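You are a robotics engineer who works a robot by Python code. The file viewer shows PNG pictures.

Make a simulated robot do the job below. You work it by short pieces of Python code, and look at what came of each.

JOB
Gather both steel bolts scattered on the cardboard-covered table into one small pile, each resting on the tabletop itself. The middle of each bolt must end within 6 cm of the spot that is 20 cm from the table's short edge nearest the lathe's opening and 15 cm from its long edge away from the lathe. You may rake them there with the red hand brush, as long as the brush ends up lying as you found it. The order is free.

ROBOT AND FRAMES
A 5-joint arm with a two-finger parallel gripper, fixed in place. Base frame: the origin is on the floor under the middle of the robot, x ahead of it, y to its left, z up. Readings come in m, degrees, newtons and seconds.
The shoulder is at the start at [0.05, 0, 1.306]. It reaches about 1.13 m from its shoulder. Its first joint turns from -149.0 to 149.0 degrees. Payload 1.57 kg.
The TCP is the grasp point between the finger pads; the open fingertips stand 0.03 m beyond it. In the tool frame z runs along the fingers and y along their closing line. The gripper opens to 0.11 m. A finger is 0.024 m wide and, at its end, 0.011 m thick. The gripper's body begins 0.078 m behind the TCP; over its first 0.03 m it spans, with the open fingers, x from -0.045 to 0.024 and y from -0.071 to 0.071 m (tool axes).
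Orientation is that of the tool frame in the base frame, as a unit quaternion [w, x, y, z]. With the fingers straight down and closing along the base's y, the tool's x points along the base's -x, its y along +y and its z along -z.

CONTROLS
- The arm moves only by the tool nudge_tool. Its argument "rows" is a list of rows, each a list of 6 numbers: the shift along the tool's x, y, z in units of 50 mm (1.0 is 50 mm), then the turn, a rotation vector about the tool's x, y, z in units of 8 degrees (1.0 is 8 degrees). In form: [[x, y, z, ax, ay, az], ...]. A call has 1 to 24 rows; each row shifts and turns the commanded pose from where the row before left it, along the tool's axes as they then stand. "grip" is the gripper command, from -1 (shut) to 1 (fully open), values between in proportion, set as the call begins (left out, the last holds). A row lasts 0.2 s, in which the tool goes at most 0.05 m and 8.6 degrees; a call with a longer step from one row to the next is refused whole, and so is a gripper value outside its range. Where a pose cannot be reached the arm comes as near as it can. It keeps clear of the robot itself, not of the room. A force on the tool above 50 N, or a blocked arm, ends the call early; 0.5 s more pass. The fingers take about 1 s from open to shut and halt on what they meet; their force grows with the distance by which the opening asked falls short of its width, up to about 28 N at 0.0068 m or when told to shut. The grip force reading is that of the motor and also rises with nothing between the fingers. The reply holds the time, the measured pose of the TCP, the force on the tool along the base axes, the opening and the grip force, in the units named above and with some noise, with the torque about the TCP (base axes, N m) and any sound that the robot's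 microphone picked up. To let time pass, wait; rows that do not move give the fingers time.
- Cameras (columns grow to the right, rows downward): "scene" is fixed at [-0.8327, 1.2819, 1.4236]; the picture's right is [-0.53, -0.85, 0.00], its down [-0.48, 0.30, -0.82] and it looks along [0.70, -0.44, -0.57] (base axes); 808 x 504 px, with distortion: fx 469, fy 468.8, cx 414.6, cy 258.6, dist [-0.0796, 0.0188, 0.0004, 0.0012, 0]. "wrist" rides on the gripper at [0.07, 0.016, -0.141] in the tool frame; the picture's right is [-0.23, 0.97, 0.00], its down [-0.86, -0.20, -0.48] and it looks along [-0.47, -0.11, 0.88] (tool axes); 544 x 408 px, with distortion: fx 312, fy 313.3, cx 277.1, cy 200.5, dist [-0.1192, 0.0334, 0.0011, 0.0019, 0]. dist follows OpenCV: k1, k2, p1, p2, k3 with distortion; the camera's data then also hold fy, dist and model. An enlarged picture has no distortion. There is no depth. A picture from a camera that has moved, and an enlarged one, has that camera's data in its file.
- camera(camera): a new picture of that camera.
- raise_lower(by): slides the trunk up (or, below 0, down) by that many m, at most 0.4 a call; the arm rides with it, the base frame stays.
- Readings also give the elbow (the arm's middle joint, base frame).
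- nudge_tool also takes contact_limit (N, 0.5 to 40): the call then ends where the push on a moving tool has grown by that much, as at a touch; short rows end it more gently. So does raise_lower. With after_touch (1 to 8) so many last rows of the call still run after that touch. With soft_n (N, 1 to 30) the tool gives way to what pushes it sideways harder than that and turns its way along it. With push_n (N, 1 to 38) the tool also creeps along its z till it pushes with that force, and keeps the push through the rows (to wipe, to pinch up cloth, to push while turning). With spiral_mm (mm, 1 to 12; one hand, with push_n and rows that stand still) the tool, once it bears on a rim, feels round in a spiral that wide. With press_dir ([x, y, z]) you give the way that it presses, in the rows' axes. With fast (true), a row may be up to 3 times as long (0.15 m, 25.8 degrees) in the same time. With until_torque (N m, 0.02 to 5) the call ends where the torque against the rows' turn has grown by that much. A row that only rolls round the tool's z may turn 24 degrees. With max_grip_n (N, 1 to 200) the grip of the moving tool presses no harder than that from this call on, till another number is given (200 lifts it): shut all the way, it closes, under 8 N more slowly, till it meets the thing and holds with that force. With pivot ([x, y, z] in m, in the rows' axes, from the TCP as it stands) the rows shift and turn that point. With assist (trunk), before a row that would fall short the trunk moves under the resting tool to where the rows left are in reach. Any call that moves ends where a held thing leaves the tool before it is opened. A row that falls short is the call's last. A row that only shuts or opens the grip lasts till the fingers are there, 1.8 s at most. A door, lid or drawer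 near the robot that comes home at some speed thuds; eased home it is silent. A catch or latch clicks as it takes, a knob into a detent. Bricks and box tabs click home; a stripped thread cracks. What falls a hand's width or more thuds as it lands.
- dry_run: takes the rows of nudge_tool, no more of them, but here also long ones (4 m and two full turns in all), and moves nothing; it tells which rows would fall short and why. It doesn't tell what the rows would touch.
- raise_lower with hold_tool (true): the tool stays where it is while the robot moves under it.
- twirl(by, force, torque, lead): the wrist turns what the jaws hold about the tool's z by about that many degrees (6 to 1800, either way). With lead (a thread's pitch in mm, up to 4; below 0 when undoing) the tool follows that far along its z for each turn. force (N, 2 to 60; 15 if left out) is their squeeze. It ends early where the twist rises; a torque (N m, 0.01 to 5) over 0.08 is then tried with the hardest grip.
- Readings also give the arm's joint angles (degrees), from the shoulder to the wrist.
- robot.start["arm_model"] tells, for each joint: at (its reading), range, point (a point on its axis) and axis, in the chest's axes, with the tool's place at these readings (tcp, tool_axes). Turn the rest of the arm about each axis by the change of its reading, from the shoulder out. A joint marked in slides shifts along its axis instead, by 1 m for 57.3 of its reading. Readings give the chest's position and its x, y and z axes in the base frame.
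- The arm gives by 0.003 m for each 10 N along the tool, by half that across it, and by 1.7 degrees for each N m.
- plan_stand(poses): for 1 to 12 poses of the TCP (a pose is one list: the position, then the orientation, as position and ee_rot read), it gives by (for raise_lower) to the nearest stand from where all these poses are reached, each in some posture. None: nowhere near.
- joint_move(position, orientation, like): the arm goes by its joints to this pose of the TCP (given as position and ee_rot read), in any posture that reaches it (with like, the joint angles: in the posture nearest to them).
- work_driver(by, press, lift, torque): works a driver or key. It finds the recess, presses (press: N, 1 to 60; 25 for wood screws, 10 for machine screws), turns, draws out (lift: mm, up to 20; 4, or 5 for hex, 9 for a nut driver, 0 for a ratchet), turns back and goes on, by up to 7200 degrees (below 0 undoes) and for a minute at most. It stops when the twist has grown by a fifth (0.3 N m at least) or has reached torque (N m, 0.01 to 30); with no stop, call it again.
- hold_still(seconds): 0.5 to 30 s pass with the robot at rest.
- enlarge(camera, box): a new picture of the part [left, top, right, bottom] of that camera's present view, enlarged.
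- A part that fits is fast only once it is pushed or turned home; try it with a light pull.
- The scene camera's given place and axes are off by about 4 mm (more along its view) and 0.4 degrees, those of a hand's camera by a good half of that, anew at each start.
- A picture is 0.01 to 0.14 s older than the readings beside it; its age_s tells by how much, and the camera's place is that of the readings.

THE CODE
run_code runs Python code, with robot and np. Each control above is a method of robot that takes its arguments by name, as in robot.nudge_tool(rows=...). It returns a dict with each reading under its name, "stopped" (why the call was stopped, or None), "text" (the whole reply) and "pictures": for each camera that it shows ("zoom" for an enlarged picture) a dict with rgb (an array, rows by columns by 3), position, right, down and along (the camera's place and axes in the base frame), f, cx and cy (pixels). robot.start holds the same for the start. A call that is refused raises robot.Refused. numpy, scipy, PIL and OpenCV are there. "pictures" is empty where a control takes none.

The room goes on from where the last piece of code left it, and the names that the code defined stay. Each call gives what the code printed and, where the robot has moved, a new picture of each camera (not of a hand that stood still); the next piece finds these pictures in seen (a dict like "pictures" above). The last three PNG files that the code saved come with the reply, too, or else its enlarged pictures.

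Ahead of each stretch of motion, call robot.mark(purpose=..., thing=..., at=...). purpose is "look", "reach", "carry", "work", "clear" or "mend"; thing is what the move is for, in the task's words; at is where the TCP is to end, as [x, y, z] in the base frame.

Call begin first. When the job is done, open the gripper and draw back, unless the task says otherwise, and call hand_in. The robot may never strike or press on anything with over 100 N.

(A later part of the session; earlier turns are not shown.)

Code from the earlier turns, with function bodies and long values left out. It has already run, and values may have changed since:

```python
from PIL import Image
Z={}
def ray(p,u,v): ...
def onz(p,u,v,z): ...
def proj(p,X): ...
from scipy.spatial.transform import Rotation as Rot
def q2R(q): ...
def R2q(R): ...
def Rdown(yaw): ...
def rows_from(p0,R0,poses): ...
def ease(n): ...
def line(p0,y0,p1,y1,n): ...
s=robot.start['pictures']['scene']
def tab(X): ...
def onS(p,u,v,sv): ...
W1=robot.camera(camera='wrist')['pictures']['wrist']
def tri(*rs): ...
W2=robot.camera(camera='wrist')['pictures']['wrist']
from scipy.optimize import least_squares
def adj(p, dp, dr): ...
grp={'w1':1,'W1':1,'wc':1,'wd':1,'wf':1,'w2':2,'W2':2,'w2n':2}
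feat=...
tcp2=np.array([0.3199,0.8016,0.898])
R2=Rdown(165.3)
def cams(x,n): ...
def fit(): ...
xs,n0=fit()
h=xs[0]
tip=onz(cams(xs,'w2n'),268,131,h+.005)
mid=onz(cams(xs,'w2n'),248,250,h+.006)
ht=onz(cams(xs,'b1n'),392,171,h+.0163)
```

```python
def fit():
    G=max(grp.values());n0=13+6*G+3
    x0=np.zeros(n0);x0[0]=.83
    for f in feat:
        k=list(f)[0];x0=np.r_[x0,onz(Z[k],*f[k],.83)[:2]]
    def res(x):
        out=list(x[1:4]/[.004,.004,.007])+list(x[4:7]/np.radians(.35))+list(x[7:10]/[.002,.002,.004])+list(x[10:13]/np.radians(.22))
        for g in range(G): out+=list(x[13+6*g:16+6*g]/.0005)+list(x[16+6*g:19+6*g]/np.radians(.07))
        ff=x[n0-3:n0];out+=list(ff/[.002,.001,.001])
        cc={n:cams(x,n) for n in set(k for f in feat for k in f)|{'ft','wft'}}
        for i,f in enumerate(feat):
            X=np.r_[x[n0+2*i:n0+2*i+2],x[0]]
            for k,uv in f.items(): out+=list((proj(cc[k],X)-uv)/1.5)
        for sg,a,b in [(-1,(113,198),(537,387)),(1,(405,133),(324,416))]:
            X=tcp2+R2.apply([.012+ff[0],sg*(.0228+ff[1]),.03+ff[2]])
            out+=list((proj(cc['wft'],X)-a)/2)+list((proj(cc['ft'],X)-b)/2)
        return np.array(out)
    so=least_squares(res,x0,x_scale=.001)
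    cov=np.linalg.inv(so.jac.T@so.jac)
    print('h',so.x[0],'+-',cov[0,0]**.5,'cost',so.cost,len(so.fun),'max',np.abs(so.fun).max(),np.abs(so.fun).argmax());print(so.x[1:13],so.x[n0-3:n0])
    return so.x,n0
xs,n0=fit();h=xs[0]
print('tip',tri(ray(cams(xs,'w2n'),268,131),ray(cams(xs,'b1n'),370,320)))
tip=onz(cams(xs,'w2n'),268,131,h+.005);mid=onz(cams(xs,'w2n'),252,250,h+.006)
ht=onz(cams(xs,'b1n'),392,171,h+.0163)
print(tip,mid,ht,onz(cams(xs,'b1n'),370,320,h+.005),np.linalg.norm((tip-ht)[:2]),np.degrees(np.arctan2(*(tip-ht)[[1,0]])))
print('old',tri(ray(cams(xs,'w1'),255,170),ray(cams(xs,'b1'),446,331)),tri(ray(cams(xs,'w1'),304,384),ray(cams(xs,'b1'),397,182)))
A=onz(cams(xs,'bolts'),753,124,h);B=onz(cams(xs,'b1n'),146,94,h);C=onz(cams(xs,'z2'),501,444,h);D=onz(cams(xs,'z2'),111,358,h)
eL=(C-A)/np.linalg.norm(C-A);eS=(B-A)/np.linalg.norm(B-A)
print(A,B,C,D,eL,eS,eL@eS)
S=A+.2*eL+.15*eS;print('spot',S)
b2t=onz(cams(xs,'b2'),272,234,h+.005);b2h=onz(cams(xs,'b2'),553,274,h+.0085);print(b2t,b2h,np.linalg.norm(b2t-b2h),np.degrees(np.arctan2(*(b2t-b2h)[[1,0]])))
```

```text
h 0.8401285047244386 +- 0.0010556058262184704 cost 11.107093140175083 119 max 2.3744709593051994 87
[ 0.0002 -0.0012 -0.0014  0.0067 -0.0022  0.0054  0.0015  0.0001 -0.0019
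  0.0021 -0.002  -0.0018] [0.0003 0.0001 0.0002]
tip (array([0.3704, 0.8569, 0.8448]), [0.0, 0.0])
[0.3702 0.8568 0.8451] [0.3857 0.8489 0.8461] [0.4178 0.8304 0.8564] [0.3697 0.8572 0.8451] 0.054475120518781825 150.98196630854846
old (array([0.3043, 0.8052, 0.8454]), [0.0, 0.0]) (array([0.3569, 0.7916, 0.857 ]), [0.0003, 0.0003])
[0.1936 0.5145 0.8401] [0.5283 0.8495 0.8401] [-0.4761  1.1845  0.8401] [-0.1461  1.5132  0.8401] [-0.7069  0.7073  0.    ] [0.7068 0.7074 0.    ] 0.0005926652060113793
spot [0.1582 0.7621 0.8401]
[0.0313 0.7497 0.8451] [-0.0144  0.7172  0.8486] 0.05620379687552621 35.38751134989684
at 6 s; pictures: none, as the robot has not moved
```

```python
G1=np.array([0.398,0.8413]);rad=np.r_[G1-[.05,0],0];rad/=np.linalg.norm(rad)
Rt=Rot.from_rotvec(np.radians(2.2)*np.cross([0,0,-1],rad))*Rdown(151)
print(Rt.apply([0,0,1]))
P=np.array([0.320,0.802,0.8975]);Rc=Rdown(165.4)
T=np.r_[G1-Rt.apply([0,0,.025])[:2],P[2]+.0002]
from scipy.spatial.transform import Slerp
def lineR(p0,R0,p1,R1,n):
    sl=Slerp([0,1],Rot.concatenate([R0,R1]))
    return [(p0+(p1-p0)*s,sl(min(s,1.))) for s in ease(n)]
rows=rows_from(P,Rc,lineR(P,Rc,T,Rt,5))
d=robot.dry_run(rows=rows);print(T,d['text'])
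if 'every row' in d['text']:
    robot.mark(purpose='reach',thing='steel bolt near the short edge',at=[float(T[0]),float(T[1]),0.872])
    r=robot.nudge_tool(rows=rows);print(r['text']);P=T.copy();Rc=Rt
    Z['w3']=robot.enlarge(camera='wrist',box=[190,70,370,205])['pictures']['zoom']
    cw=lambda n:adj(Z[n],xs[7:10],xs[10:13])
    print(proj(cw('w3'),tip),proj(cw('w3'),ht))
```

```text
[ 0.0147  0.0355 -0.9993]
[0.3976 0.8404 0.8977] would fall short: row 5 (row 5: joint 2 at its end (1 is at the shoulder); short by 0.004 m and 1.0 degrees; no clear posture reaches the last pose from here; with assist the robot looks for a place from which the rows are in reach)
at 6 s; pictures: scene, wrist
```

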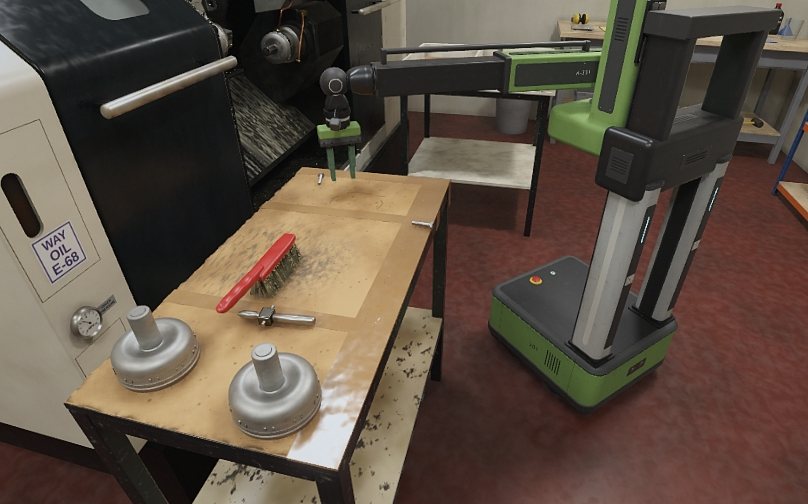

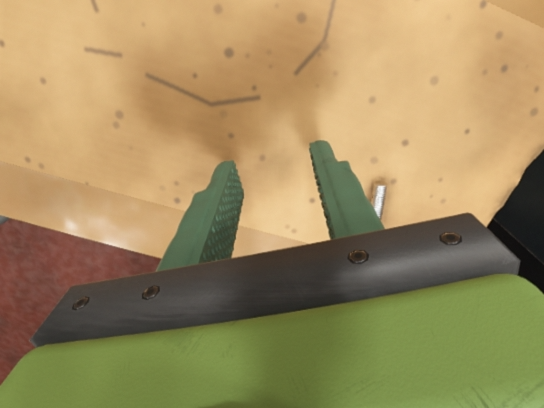

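```python
for t in [3,3.5,4,4.5,5,6]:
    Rt=Rot.from_rotvec(np.radians(t)*np.cross([0,0,-1],rad))*Rdown(151)
    T=np.r_[G1-Rt.apply([0,0,.025])[:2],P[2]+.238*(1-np.cos(np.radians(t)))]
    rows=rows_from(P,Rc,lineR(P,Rc,T,Rt,5))
    print(t,T,robot.dry_run(rows=rows)['text'])
```

```text
3 [0.3975 0.8401 0.8978] every row is in reach
3.5 [0.3974 0.8399 0.8979] every row is in reach
4 [0.3973 0.8397 0.8981] every row is in reach
4.5 [0.3973 0.8395 0.8982] every row is in reach
5 [0.3972 0.8393 0.8984] every row is in reach
6 [0.397  0.8389 0.8988] every row is in reach
at 6 s; pictures: scene, wrist
```

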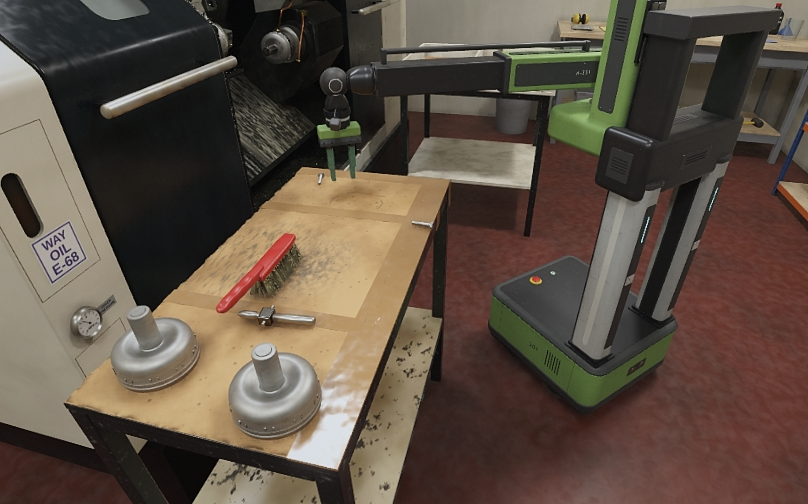

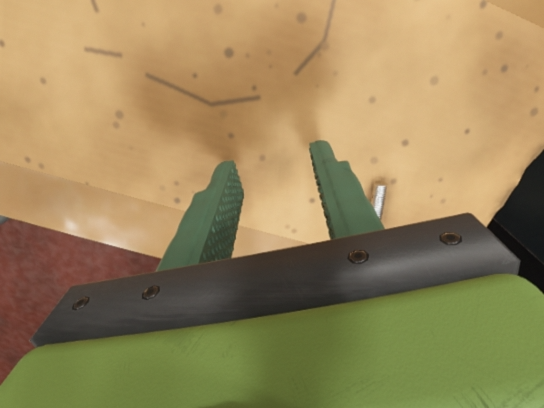

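```python
t=3.7
Rt=Rot.from_rotvec(np.radians(t)*np.cross([0,0,-1],rad))*Rdown(151)
T=np.r_[G1-Rt.apply([0,0,.025])[:2],P[2]+.238*(1-np.cos(np.radians(t)))]
rows=rows_from(P,Rc,lineR(P,Rc,T,Rt,5))
robot.mark(purpose='reach',thing='steel bolt near the short edge',at=[float(T[0]),float(T[1]),0.872])
r=robot.nudge_tool(rows=rows,grip=-0.4);print(r['text']);P=T.copy();Rc=Rt
Z['w3']=robot.enlarge(camera='wrist',box=[190,70,370,205])['pictures']['zoom']
cw=lambda n:adj(Z[n],xs[7:10],xs[10:13])
print(proj(cw('w3'),tip),proj(cw('w3'),ht))
```

```text
time: 7.5
position: [0.3976, 0.8403, 0.8983]
ee_rot: [0.006, 0.249, 0.968, 0.03]
ft_force: [0.6, 0.4, -0.6]
ft_torque: [0.02, -0.01, -0.04]
opening: 0.0329
finger_force: 0.0
joint angles: [-67.6, 0.0, 0.0, 21.5, -0.1, -86.5, 96.4]
elbow: [0.351, 0.7345, 1.1339]
joints allow a turn about the tool's z of: [70.0, -260.0]
trunk travel left (down, up): [-0.631, 0.339]
chest position: [-0.0002, 0.0003, 1.1343]
chest axes: [[1.0, 0.0, 0.0002], [0.0, 1.0, -0.0001], [-0.0002, 0.0001, 1.0]]
[214.5032 135.4518] [274.1565 382.5599]
at 7 s; pictures: scene, wrist, 050_zoom.png
```

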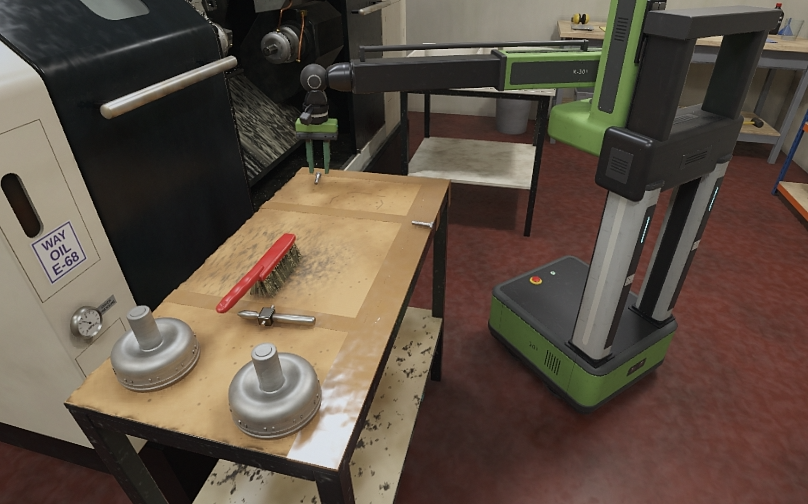

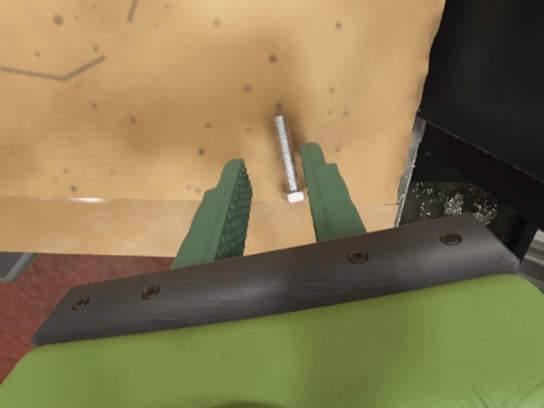

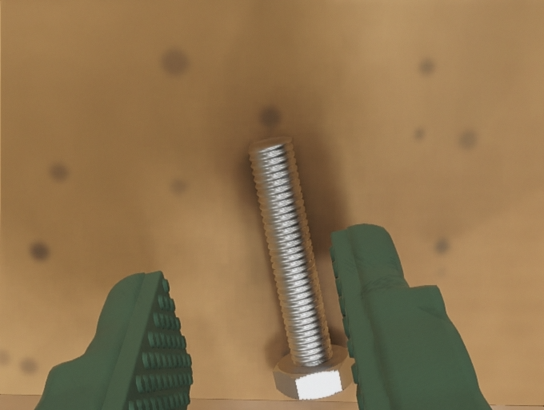

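```python
r=robot.hold_still(seconds=0.5);print(r['text'])
Z['w4']=robot.enlarge(camera='wrist',box=[190,80,370,215])['pictures']['zoom']
Z['s4']=robot.enlarge(camera='scene',box=[287,155,347,193])['pictures']['zoom']
tip3=onz(cw('w3'),271,145,h+.005);ht3=onz(cw('w3'),318.5,384,h+.0165)
print(tip3,ht3,proj(cw('w4'),tip3),proj(cw('w4'),ht3),proj(cams(xs,'s4'),tip3),proj(cams(xs,'s4'),ht3))
```

```text
time: 8.0
position: [0.3978, 0.8403, 0.8983]
ee_rot: [0.006, 0.249, 0.968, 0.03]
ft_force: [-0.2, 0.0, -0.2]
mean force: [-0.08, -0.08, -0.19]
ft_torque: [-0.01, 0.02, 0.02]
opening: 0.0329
finger_force: 0.1
joint angles: [-67.6, 0.0, 0.0, 21.5, -0.2, -86.5, 96.5]
elbow: [0.351, 0.7345, 1.1339]
trunk travel left (down, up): [-0.631, 0.339]
chest position: [-0.0002, 0.0003, 1.1343]
chest axes: [[1.0, 0.0, 0.0002], [0.0, 1.0, -0.0001], [-0.0002, 0.0001, 1.0]]
[0.3797 0.8643 0.8451] [0.425  0.8376 0.8566] [269.9926 113.2643] [317.8551 353.2177] [390.0455 377.5923] [417.6958 233.5274]
at 8 s; pictures: scene, wrist, 053_zoom.png, 054_zoom.png
```

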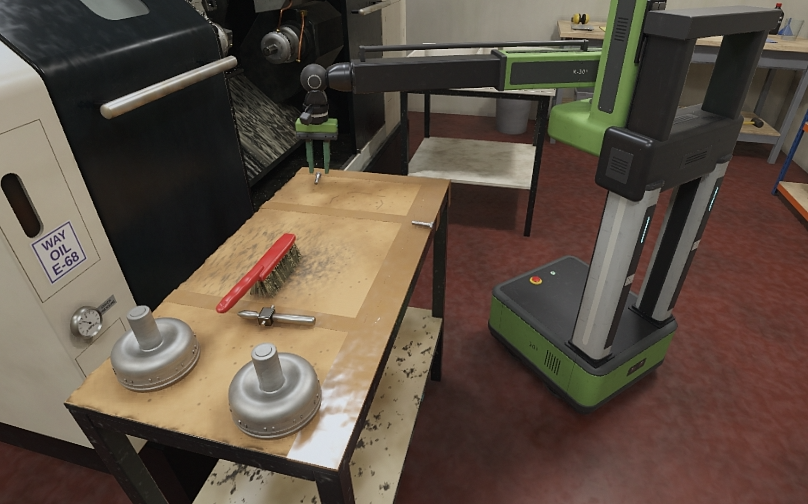

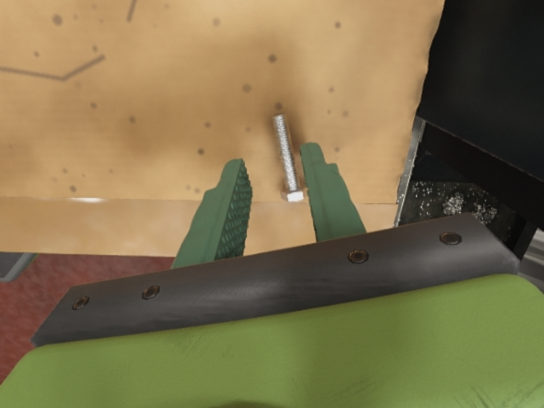

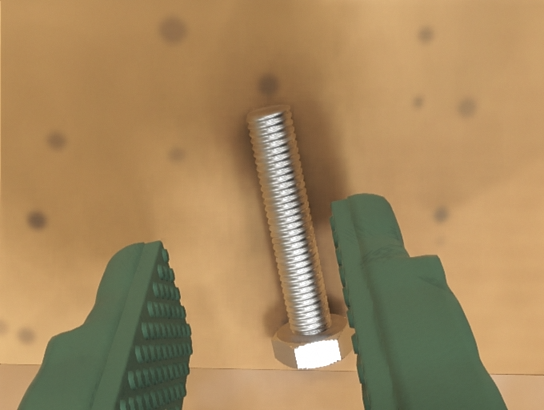

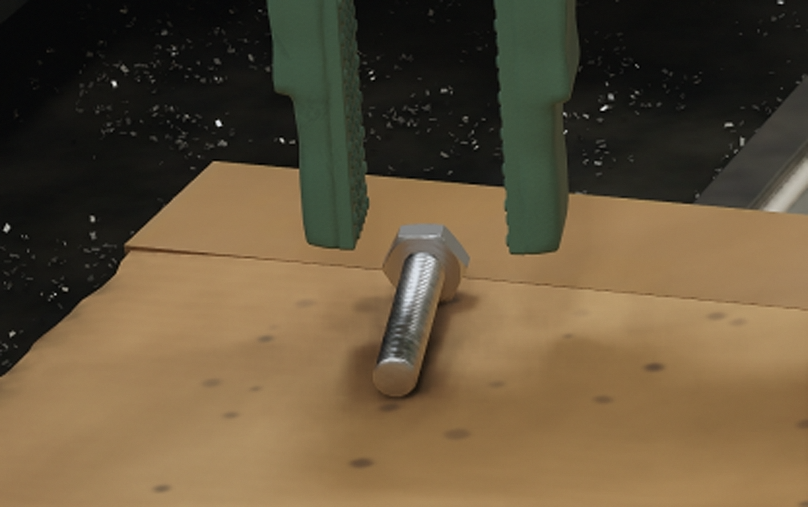

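```python
u=(ht3-tip3)[:2];u/=np.linalg.norm(u);G1=tip3[:2]+.031*u
rad=np.r_[G1-[.05,0],0];rad/=np.linalg.norm(rad)
t=6.1
Rt=Rot.from_rotvec(np.radians(t)*np.cross([0,0,-1],rad))*Rdown(149.6)
T=np.r_[G1-Rt.apply([0,0,.026])[:2],0.8975+.238*(1-np.cos(np.radians(t)))]
rows=rows_from(P,Rc,lineR(P,Rc,T,Rt,2))
d=robot.dry_run(rows=rows);print(T,d['text'])
if 'every row' in d['text']:
    robot.mark(purpose='reach',thing='steel bolt near the short edge',at=[float(T[0]),float(T[1]),0.8728])
    r=robot.nudge_tool(rows=rows,grip=-0.55);P=T.copy();Rc=Rt
    print(r['text'])
    if np.linalg.norm(np.array(r['position'])[:2]-T[:2])<.003:
        dz=0.8728-r['position'][2]
        r=robot.raise_lower(by=float(dz),contact_limit=4);print(r['text']);P[2]=r['position'][2]
    Z['w5']=robot.enlarge(camera='wrist',box=[190,95,370,230])['pictures']['zoom']
    Z['s5']=robot.enlarge(camera='scene',box=[287,155,347,193])['pictures']['zoom']
```

```text
[0.4054 0.846  0.8988] every row is in reach
time: 8.8
position: [0.4052, 0.8465, 0.8983]
ee_rot: [0.006, 0.261, 0.964, 0.053]
ft_force: [-0.1, -0.5, -0.3]
ft_torque: [-0.01, -0.02, 0.02]
opening: 0.0247
finger_force: 0.2
joint angles: [-67.2, 0.0, 0.0, 21.3, 0.1, -83.9, 97.5]
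elbow: [0.3551, 0.7295, 1.1359]
joints allow a turn about the tool's z of: [70.0, -270.0]
trunk travel left (down, up): [-0.631, 0.339]
chest position: [-0.0002, 0.0003, 1.1342]
chest axes: [[1.0, 0.0, 0.0002], [0.0, 1.0, -0.0001], [-0.0002, 0.0001, 1.0]]
time: 11.1
position: [0.4042, 0.845, 0.8741]
ee_rot: [0.006, 0.261, 0.964, 0.054]
ft_force: [0.4, 0.5, -0.1]
ft_torque: [0.01, -0.02, -0.02]
opening: 0.0247
finger_force: 0.1
joint angles: [-67.2, 0.0, 0.0, 21.3, 0.1, -83.9, 97.5]
elbow: [0.3541, 0.7316, 1.1098]
trunk travel left (down, up): [-0.605, 0.365]
chest position: [-0.0007, 0.0003, 1.1095]
chest axes: [[1.0, 0.0, 0.0002], [0.0, 1.0, -0.0001], [-0.0002, 0.0001, 1.0]]
at 11 s; pictures: scene, wrist, 059_zoom.png, 060_zoom.png
```

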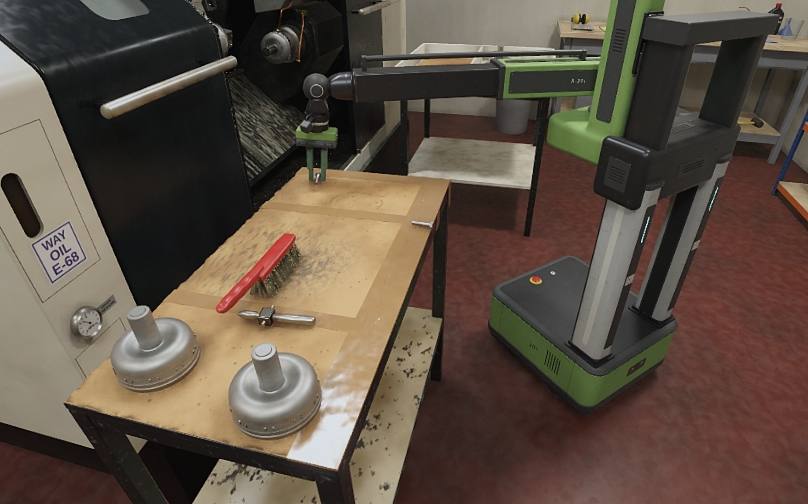

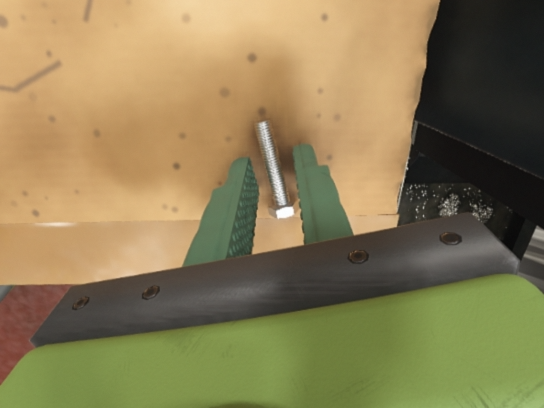

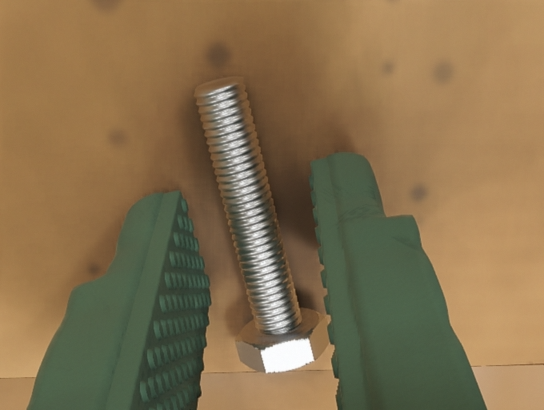

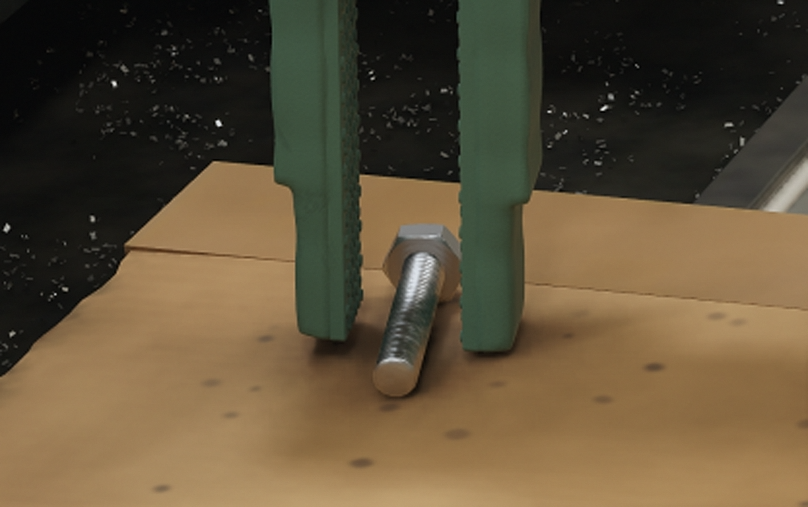

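```python
r=robot.raise_lower(by=-0.0017,contact_limit=4);print(r['position'],r['ft_force'],r['stopped'],r['text'].split('chest position')[1][:30])
r=robot.nudge_tool(rows=[[0]*6],grip=-1,max_grip_n=18);print(r['text'])
zg=r['position'][2]
if r['opening']>0.005:
    robot.mark(purpose='carry',thing='first steel bolt',at=[float(S[0]),float(S[1]+.013),0.872])
    r=robot.raise_lower(by=0.04);print(r['text'])
Z['w6']=robot.enlarge(camera='wrist',box=[190,95,370,230])['pictures']['zoom']
Z['s6']=robot.enlarge(camera='scene',box=[287,150,347,188])['pictures']['zoom']
```

```text
[0.4054, 0.8473, 0.872] [0.5, 0.0, 1.3] None : [0.0002, 0.0003, 1.1083]
che
time: 12.6
position: [0.4046, 0.8462, 0.8723]
ee_rot: [0.006, 0.261, 0.964, 0.052]
ft_force: [-0.6, 0.8, 2.0]
mean force: [0.0, -0.3, 2.25]
ft_torque: [0.03, 0.0, 0.0]
opening: 0.0086
finger_force: 17.8
joint angles: [-67.3, 0.0, 0.0, 21.4, 0.0, -84.0, 97.6]
elbow: [0.358, 0.7321, 1.1105]
joints allow a turn about the tool's z of: [70.0, -270.0]
trunk travel left (down, up): [-0.604, 0.366]
chest position: [0.0003, 0.0003, 1.1078]
chest axes: [[1.0, 0.0, 0.0002], [0.0, 1.0, 0.0001], [-0.0002, -0.0001, 1.0]]
time: 13.6
position: [0.4045, 0.8468, 0.9108]
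ee_rot: [0.006, 0.261, 0.964, 0.052]
ft_force: [0.4, -0.2, -0.2]
ft_torque: [0.01, 0.0, 0.01]
opening: 0.0086
finger_force: 17.8
joint angles: [-67.2, 0.0, 0.0, 21.3, 0.0, -84.0, 97.5]
elbow: [0.3559, 0.7318, 1.1481]
trunk travel left (down, up): [-0.644, 0.326]
chest position: [-0.001, 0.0003, 1.1487]
chest axes: [[1.0, 0.0, 0.0001], [0.0, 1.0, -0.0001], [-0.0001, 0.0001, 1.0]]
at 14 s; pictures: scene, wrist, 065_zoom.png, 066_zoom.png
```

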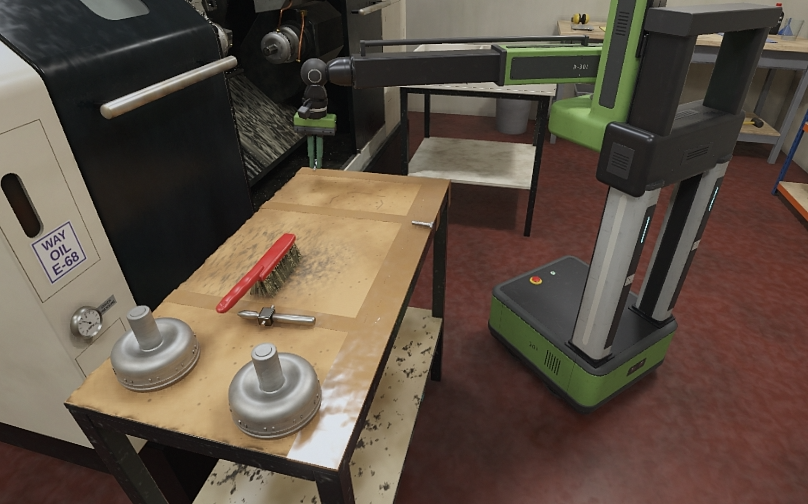

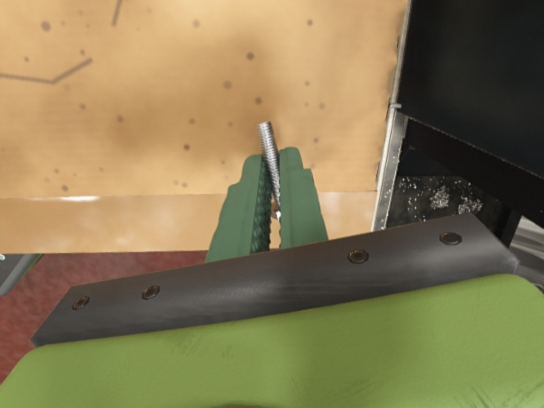

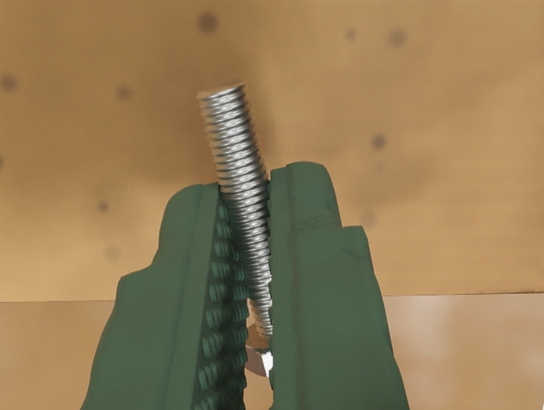

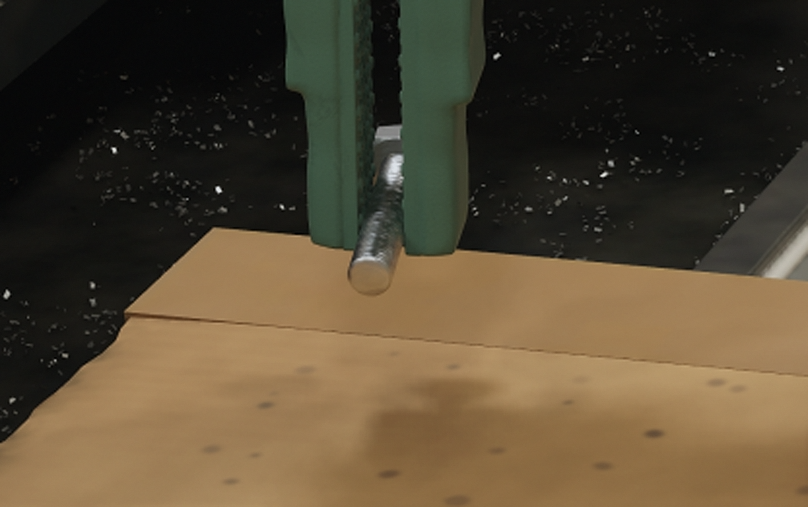

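```python
P[2]=0.9115
T=np.array([S[0]+.002,S[1]+.014,P[2]-.238*(1-np.cos(np.radians(6.1)))]);Rt=Rdown(180)
rows=rows_from(P,Rc,lineR(P,Rc,T,Rt,9))
d=robot.dry_run(rows=rows);print(T,d['text'])
if 'every row' in d['text']:
    robot.mark(purpose='carry',thing='first steel bolt',at=[float(T[0]),float(T[1]),0.872])
    r=robot.nudge_tool(rows=rows);P=T.copy();Rc=Rt
    print(r['text'])
    if r['stopped'] is None and r['opening']>.005:
        r=robot.raise_lower(by=-0.039,contact_limit=3);print(r['text'])
    Z['w7']=robot.enlarge(camera='wrist',box=[190,95,370,230])['pictures']['zoom']
    c=proj(s,S)
    Z['s7']=robot.enlarge(camera='scene',box=[int(c[0]-35),int(c[1]-22),int(c[0]+35),int(c[1]+22)])['pictures']['zoom']
```

```text
[0.1602 0.7761 0.9102] every row is in reach
time: 16.0
position: [0.1598, 0.7747, 0.9098]
ee_rot: [0.002, 0.001, 1.0, -0.001]
ft_force: [-0.1, -0.5, 0.0]
ft_torque: [-0.01, 0.0, 0.01]
opening: 0.0086
finger_force: 17.8
joint angles: [-82.0, 0.0, 0.0, 15.1, -0.2, -90.1, 82.0]
elbow: [0.1485, 0.6779, 1.1487]
joints allow a turn about the tool's z of: [90.0, -250.0]
trunk travel left (down, up): [-0.644, 0.326]
chest position: [-0.001, 0.0003, 1.1487]
chest axes: [[1.0, 0.0, 0.0002], [0.0, 1.0, -0.0001], [-0.0002, 0.0001, 1.0]]
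time: 19.3
position: [0.1603, 0.776, 0.872]
ee_rot: [-0.001, -0.001, 1.0, -0.001]
ft_force: [0.6, 0.3, 2.8]
ft_torque: [0.01, 0.06, 0.03]
opening: 0.0086
finger_force: 17.7
joint angles: [-81.9, 0.0, 0.0, 15.1, 0.1, -90.1, 81.9]
elbow: [0.1451, 0.6763, 1.1096]
trunk travel left (down, up): [-0.606, 0.364]
chest position: [0.0001, -0.0002, 1.1097]
chest axes: [[1.0, 0.0, 0.0002], [0.0, 1.0, 0.0001], [-0.0002, -0.0001, 1.0]]
stopped: the force on the tool changed by as much as was asked; the commanded pose is now the measured one
at 19 s; pictures: scene, wrist, 071_zoom.png, 072_zoom.png
```

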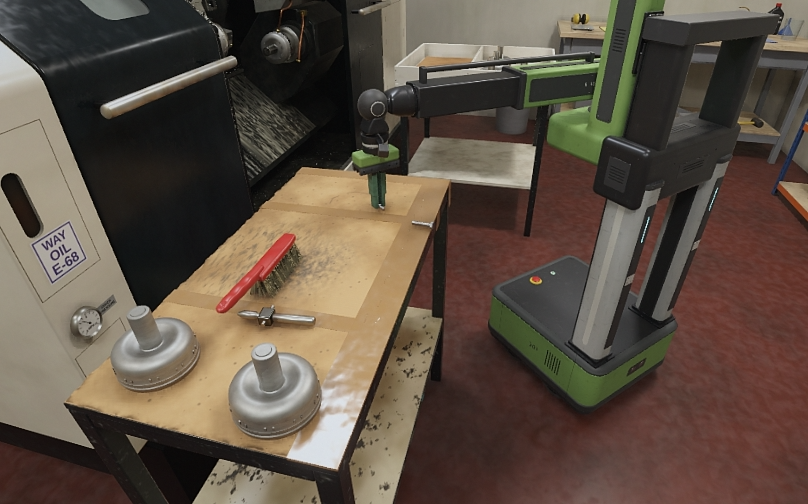

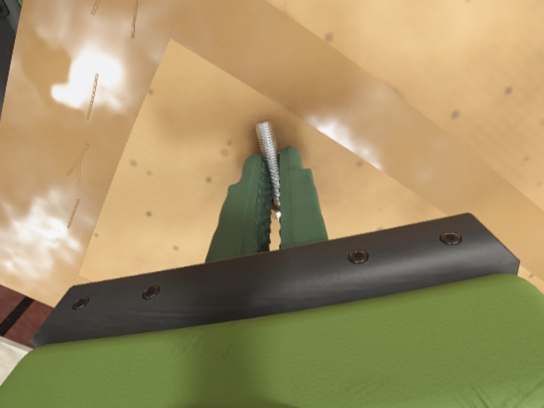

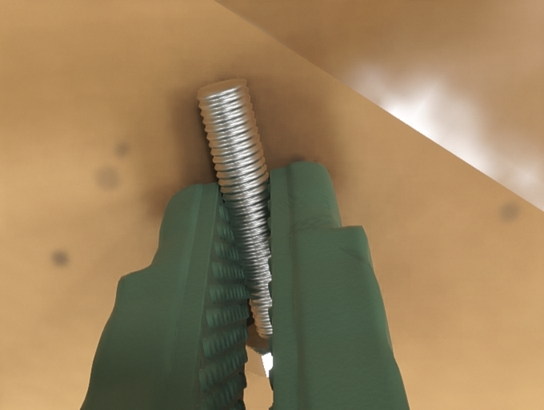

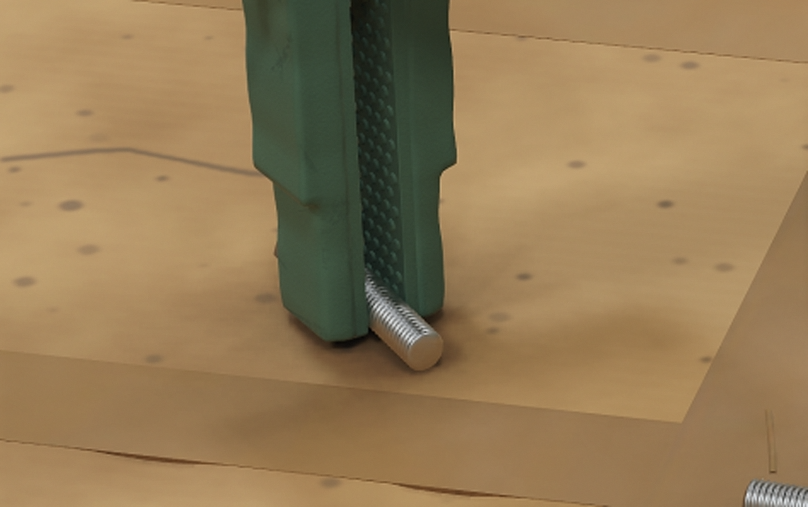

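```python
robot.mark(purpose='clear',thing='first steel bolt',at=[0.160,0.776,0.912])
r=robot.nudge_tool(rows=[[0]*6],grip=-0.42);print(r['opening'],r['ft_force'])
r=robot.raise_lower(by=0.04);print(r['position'],r['ee_rot'],r['opening'])
P=np.array([0.1603,0.776,r['position'][2]]);Rc=Rdown(180)
u=(b2h-b2t)[:2];u/=np.linalg.norm(u);G2=b2t[:2]+.030*u
T=np.r_[G2,P[2]];Rt=Rdown(215.4)
robot.mark(purpose='reach',thing='second steel bolt at the long edge',at=[float(T[0]),float(T[1]),0.8715])
r=robot.nudge_tool(rows=rows_from(P,Rc,lineR(P,Rc,T,Rt,7)));P=T.copy();Rc=Rt
print(T,r['text'])
Z['w8']=robot.enlarge(camera='wrist',box=[190,80,370,215])['pictures']['zoom']
Z['s8']=robot.enlarge(camera='scene',box=[355,185,445,241])['pictures']['zoom']
print(proj(cw('w8'),b2t),proj(cw('w8'),b2h))
```

```text
0.0318 [-0.1, 0.8, -0.2]
[0.1603, 0.7739, 0.9128] [0.0, -0.001, 1.0, -0.001] 0.0318
[0.0069 0.7323 0.9128] time: 23.0
position: [0.0078, 0.7315, 0.9124]
ee_rot: [0.001, -0.303, 0.953, 0.001]
ft_force: [-1.4, 0.9, 1.3]
ft_torque: [0.01, 0.03, -0.02]
opening: 0.0318
finger_force: 0.1
joint angles: [-93.4, 0.0, 0.0, 12.2, -0.1, -89.9, 58.2]
elbow: [0.0119, 0.6301, 1.1506]
joints allow a turn about the tool's z of: [110.0, -230.0]
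trunk travel left (down, up): [-0.646, 0.324]
chest position: [0.0006, 0.0009, 1.1512]
chest axes: [[1.0, 0.0, 0.0002], [0.0, 1.0, -0.0001], [-0.0002, 0.0001, 1.0]]
[284.0081 321.8527] [229.3829 108.3785]
at 23 s; pictures: scene, wrist, 077_zoom.png, 078_zoom.png
```

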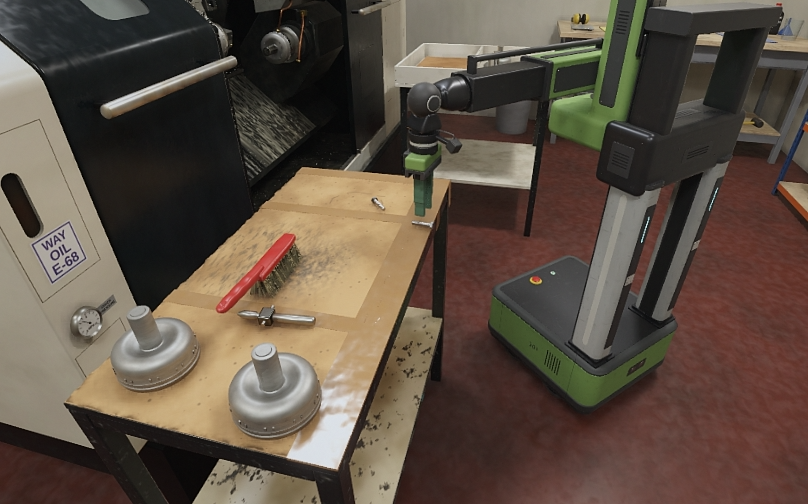

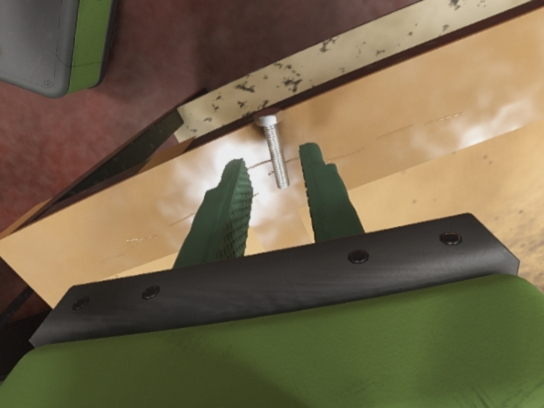

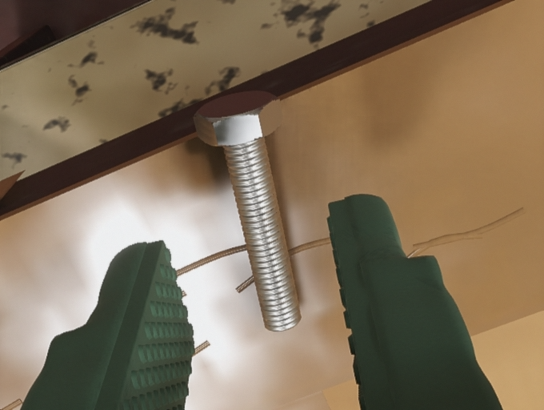

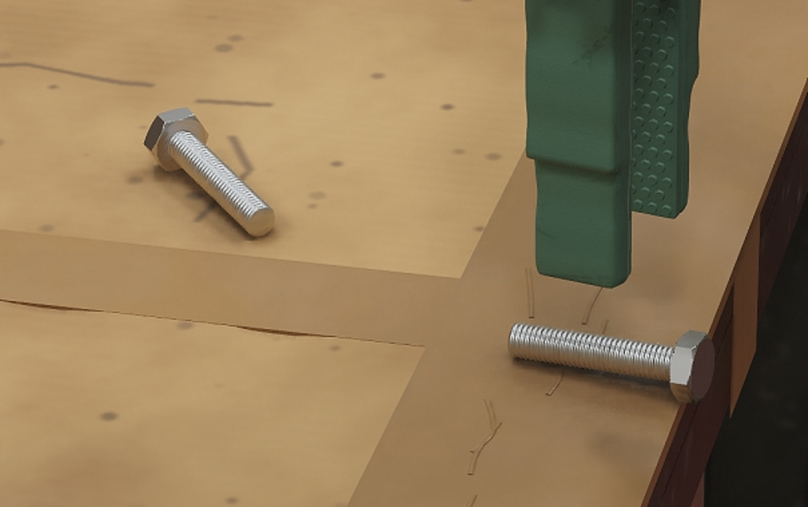

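```python
r=robot.raise_lower(by=-0.0418,contact_limit=4);print(r['text'])
Z['w9']=robot.enlarge(camera='wrist',box=[190,95,370,230])['pictures']['zoom']
Z['s9']=robot.enlarge(camera='scene',box=[387,198,457,242])['pictures']['zoom']
```

```text
time: 26.1
position: [0.0071, 0.7322, 0.8709]
ee_rot: [0.0, -0.303, 0.953, 0.001]
ft_force: [0.5, -0.3, -0.4]
ft_torque: [0.01, -0.02, 0.02]
opening: 0.0318
finger_force: 0.1
joint angles: [-93.4, 0.0, 0.0, 12.2, 0.0, -89.9, 58.2]
elbow: [0.0125, 0.6329, 1.1107]
trunk travel left (down, up): [-0.604, 0.366]
chest position: [0.0, -0.0002, 1.1093]
chest axes: [[1.0, 0.0, 0.0002], [0.0, 1.0, -0.0001], [-0.0002, 0.0001, 1.0]]
at 26 s; pictures: scene, wrist, 081_zoom.png, 082_zoom.png
```

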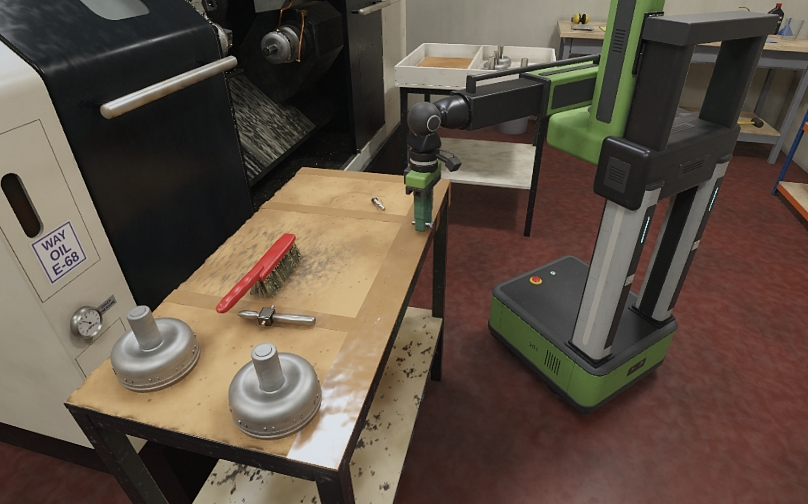

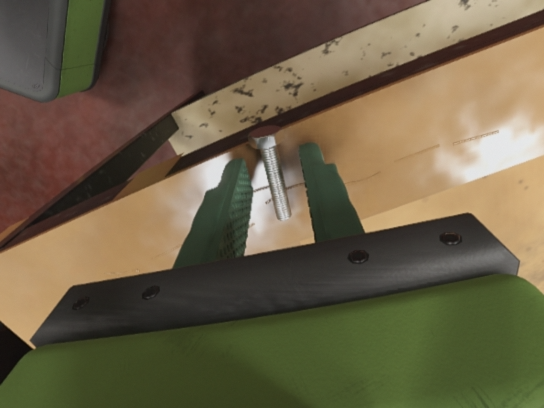

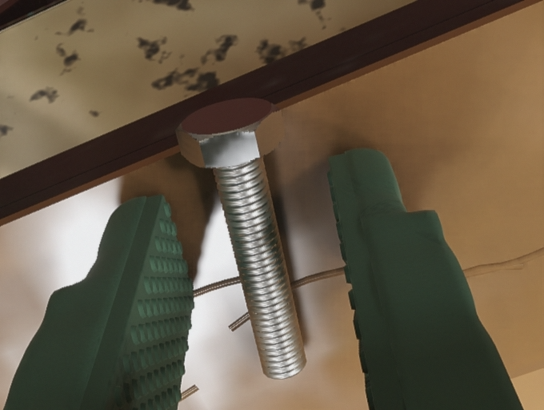

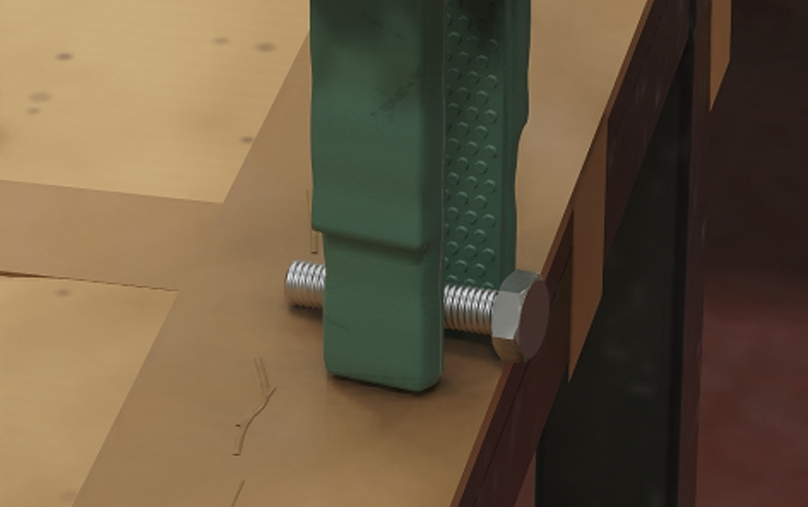

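```python
r=robot.nudge_tool(rows=[[0]*6],grip=-1,max_grip_n=18);print(r['opening'],r['finger_force'],r['ft_force'])
if r['opening']>0.005:
    robot.mark(purpose='carry',thing='second steel bolt',at=[float(S[0]),float(S[1]-.014),0.872])
    r=robot.raise_lower(by=0.04);print(r['text'])
Z['w10']=robot.enlarge(camera='wrist',box=[190,95,370,230])['pictures']['zoom']
Z['s10']=robot.enlarge(camera='scene',box=[355,185,445,241])['pictures']['zoom']
t1=onz(cams(xs,'s8'),261,222,h+.005);h1=onz(cams(xs,'s8'),176,115,h+.0168);print(t1,h1,np.linalg.norm((t1-h1)[:2]))
```

```text
0.0086 16.6 [0.1, -0.1, -0.2]
time: 28.3
position: [0.0064, 0.7333, 0.911]
ee_rot: [0.0, -0.303, 0.953, 0.001]
ft_force: [-0.7, -0.6, -0.5]
ft_torque: [0.02, -0.01, 0.0]
opening: 0.0086
finger_force: 15.8
joint angles: [-93.4, 0.0, 0.0, 12.2, 0.0, -89.9, 58.2]
elbow: [0.0108, 0.6315, 1.1476]
trunk travel left (down, up): [-0.644, 0.326]
chest position: [0.0002, 0.0004, 1.1474]
chest axes: [[1.0, 0.0, 0.0003], [0.0, 1.0, -0.0001], [-0.0003, 0.0001, 1.0]]
[0.1295 0.775  0.8451] [0.1827 0.7739 0.8569] 0.05324469609258312
at 28 s; pictures: scene, wrist, 086_zoom.png, 087_zoom.png
```

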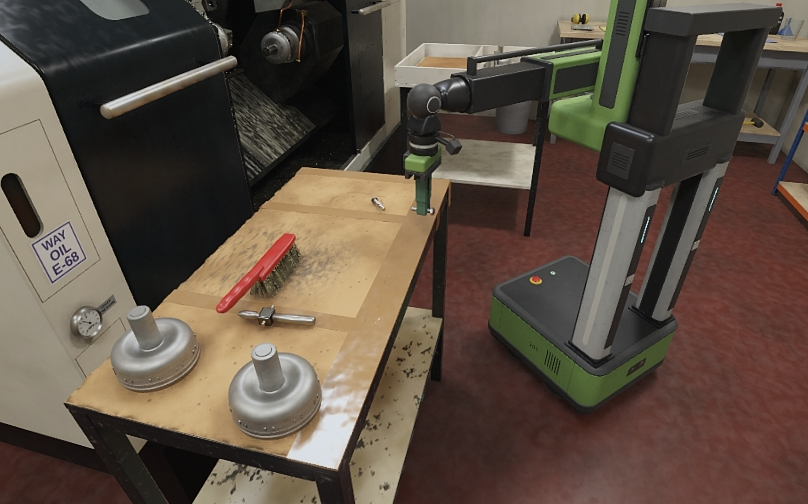

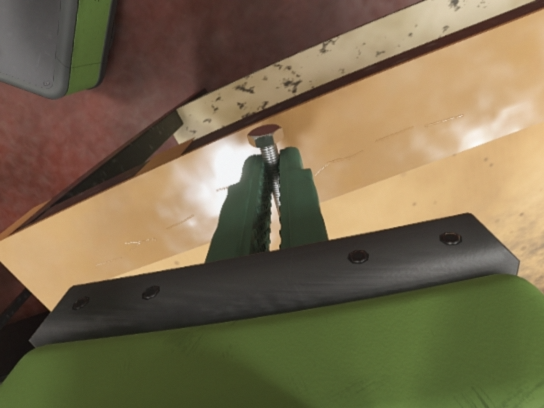

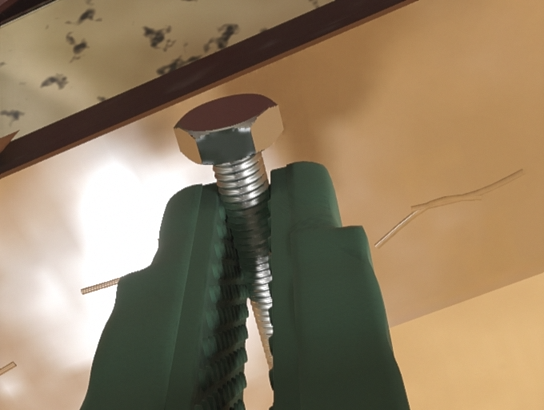

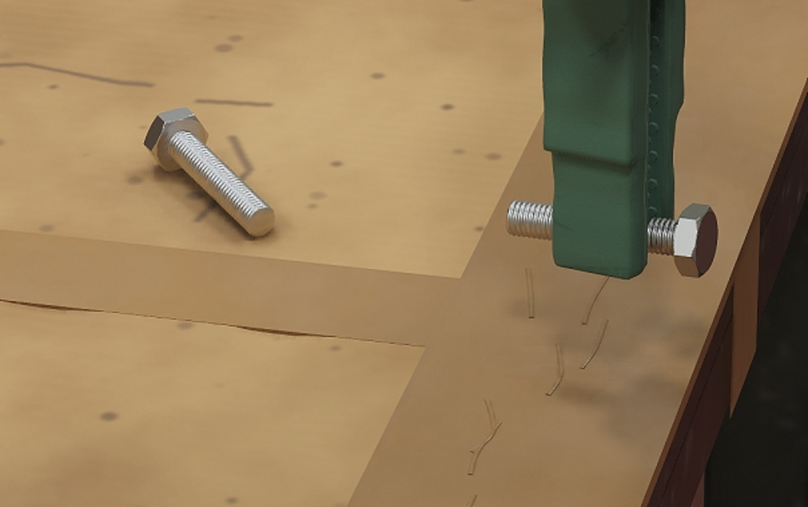

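```python
P[2]=0.911
T=np.array([0.156,0.7478,P[2]]);Rt=Rdown(179)
robot.mark(purpose='carry',thing='second steel bolt',at=[float(T[0]),float(T[1]),0.871])
r=robot.nudge_tool(rows=rows_from(P,Rc,lineR(P,Rc,T,Rt,7)));P=T.copy();Rc=Rt
print(r['text'])
Z['w11']=robot.enlarge(camera='wrist',box=[200,70,400,220])['pictures']['zoom']
Z['s11']=robot.enlarge(camera='scene',box=[345,175,425,225])['pictures']['zoom']
print(proj(cw('w11'),t1),proj(cams(xs,'s11'),t1))
```

```text
time: 30.5
position: [0.157, 0.7486, 0.9113]
ee_rot: [0.001, 0.009, 1.0, -0.001]
ft_force: [0.1, 0.6, -0.3]
ft_torque: [0.0, 0.02, -0.02]
opening: 0.0086
finger_force: 15.8
joint angles: [-81.9, 0.0, 0.0, 13.5, -0.1, -90.1, 83.0]
elbow: [0.1435, 0.6513, 1.1471]
joints allow a turn about the tool's z of: [90.0, -250.0]
trunk travel left (down, up): [-0.644, 0.326]
chest position: [-0.0, 0.0007, 1.1487]
chest axes: [[1.0, 0.0, 0.0002], [0.0, 1.0, -0.0001], [-0.0002, 0.0001, 1.0]]
[278.7991  97.0698] [395.1813 349.4193]
at 31 s; pictures: scene, wrist, 090_zoom.png, 091_zoom.png
```

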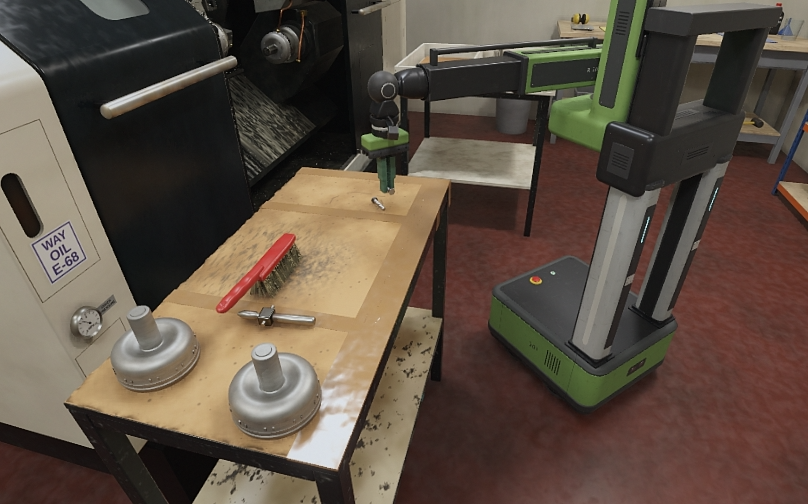

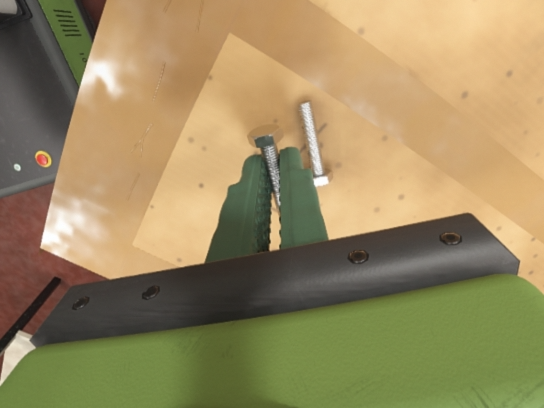

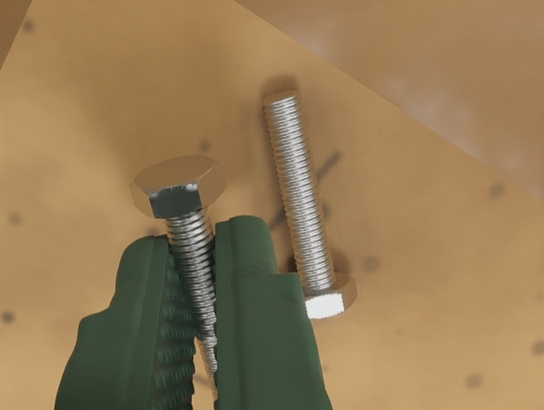

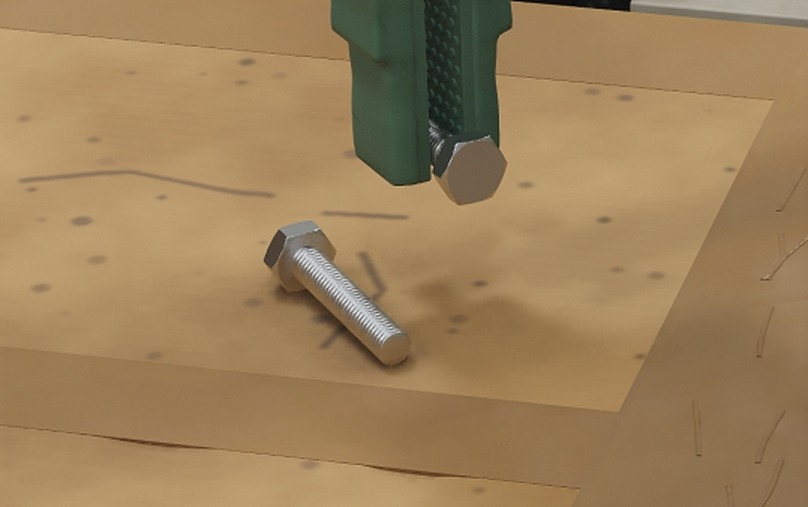

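```python
r=robot.raise_lower(by=-0.0403,contact_limit=3);print(r['text'])
if r['position'][2]<0.8735:
    robot.mark(purpose='clear',thing='second steel bolt',at=[float(T[0]),float(T[1]),1.02])
    r=robot.nudge_tool(rows=[[0]*6],grip=-0.71);print(r['text'])
Z['w12']=robot.enlarge(camera='wrist',box=[200,80,400,230])['pictures']['zoom']
Z['s12']=robot.enlarge(camera='scene',box=[345,175,425,225])['pictures']['zoom']
```

```text
time: 33.9
position: [0.1567, 0.7481, 0.8715]
ee_rot: [-0.001, 0.008, 1.0, -0.001]
ft_force: [1.6, 0.7, 7.8]
ft_torque: [-0.03, 0.04, 0.01]
opening: 0.0086
finger_force: 16.0
joint angles: [-81.9, 0.0, 0.0, 13.5, 0.0, -90.1, 82.9]
elbow: [0.1416, 0.6485, 1.1084]
trunk travel left (down, up): [-0.604, 0.366]
chest position: [-0.0014, -0.0007, 1.1096]
chest axes: [[1.0, 0.0, 0.0002], [0.0, 1.0, 0.0004], [-0.0002, -0.0004, 1.0]]
stopped: the force on the tool changed by as much as was asked; the commanded pose is now the measured one
time: 34.9
position: [0.1565, 0.748, 0.8711]
ee_rot: [-0.001, 0.008, 1.0, -0.001]
ft_force: [-0.4, 1.7, 0.5]
mean force: [0.49, 0.13, 2.92]
ft_torque: [0.0, -0.01, 0.02]
opening: 0.0156
finger_force: 0.0
joint angles: [-81.9, 0.0, 0.0, 13.5, 0.0, -90.1, 82.9]
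elbow: [0.1416, 0.6485, 1.1084]
joints allow a turn about the tool's z of: [90.0, -250.0]
trunk travel left (down, up): [-0.604, 0.366]
chest position: [-0.0013, -0.0003, 1.1094]
chest axes: [[1.0, 0.0, 0.0002], [0.0, 1.0, 0.0], [-0.0002, 0.0, 1.0]]
at 35 s; pictures: scene, wrist, 095_zoom.png, 096_zoom.png
```

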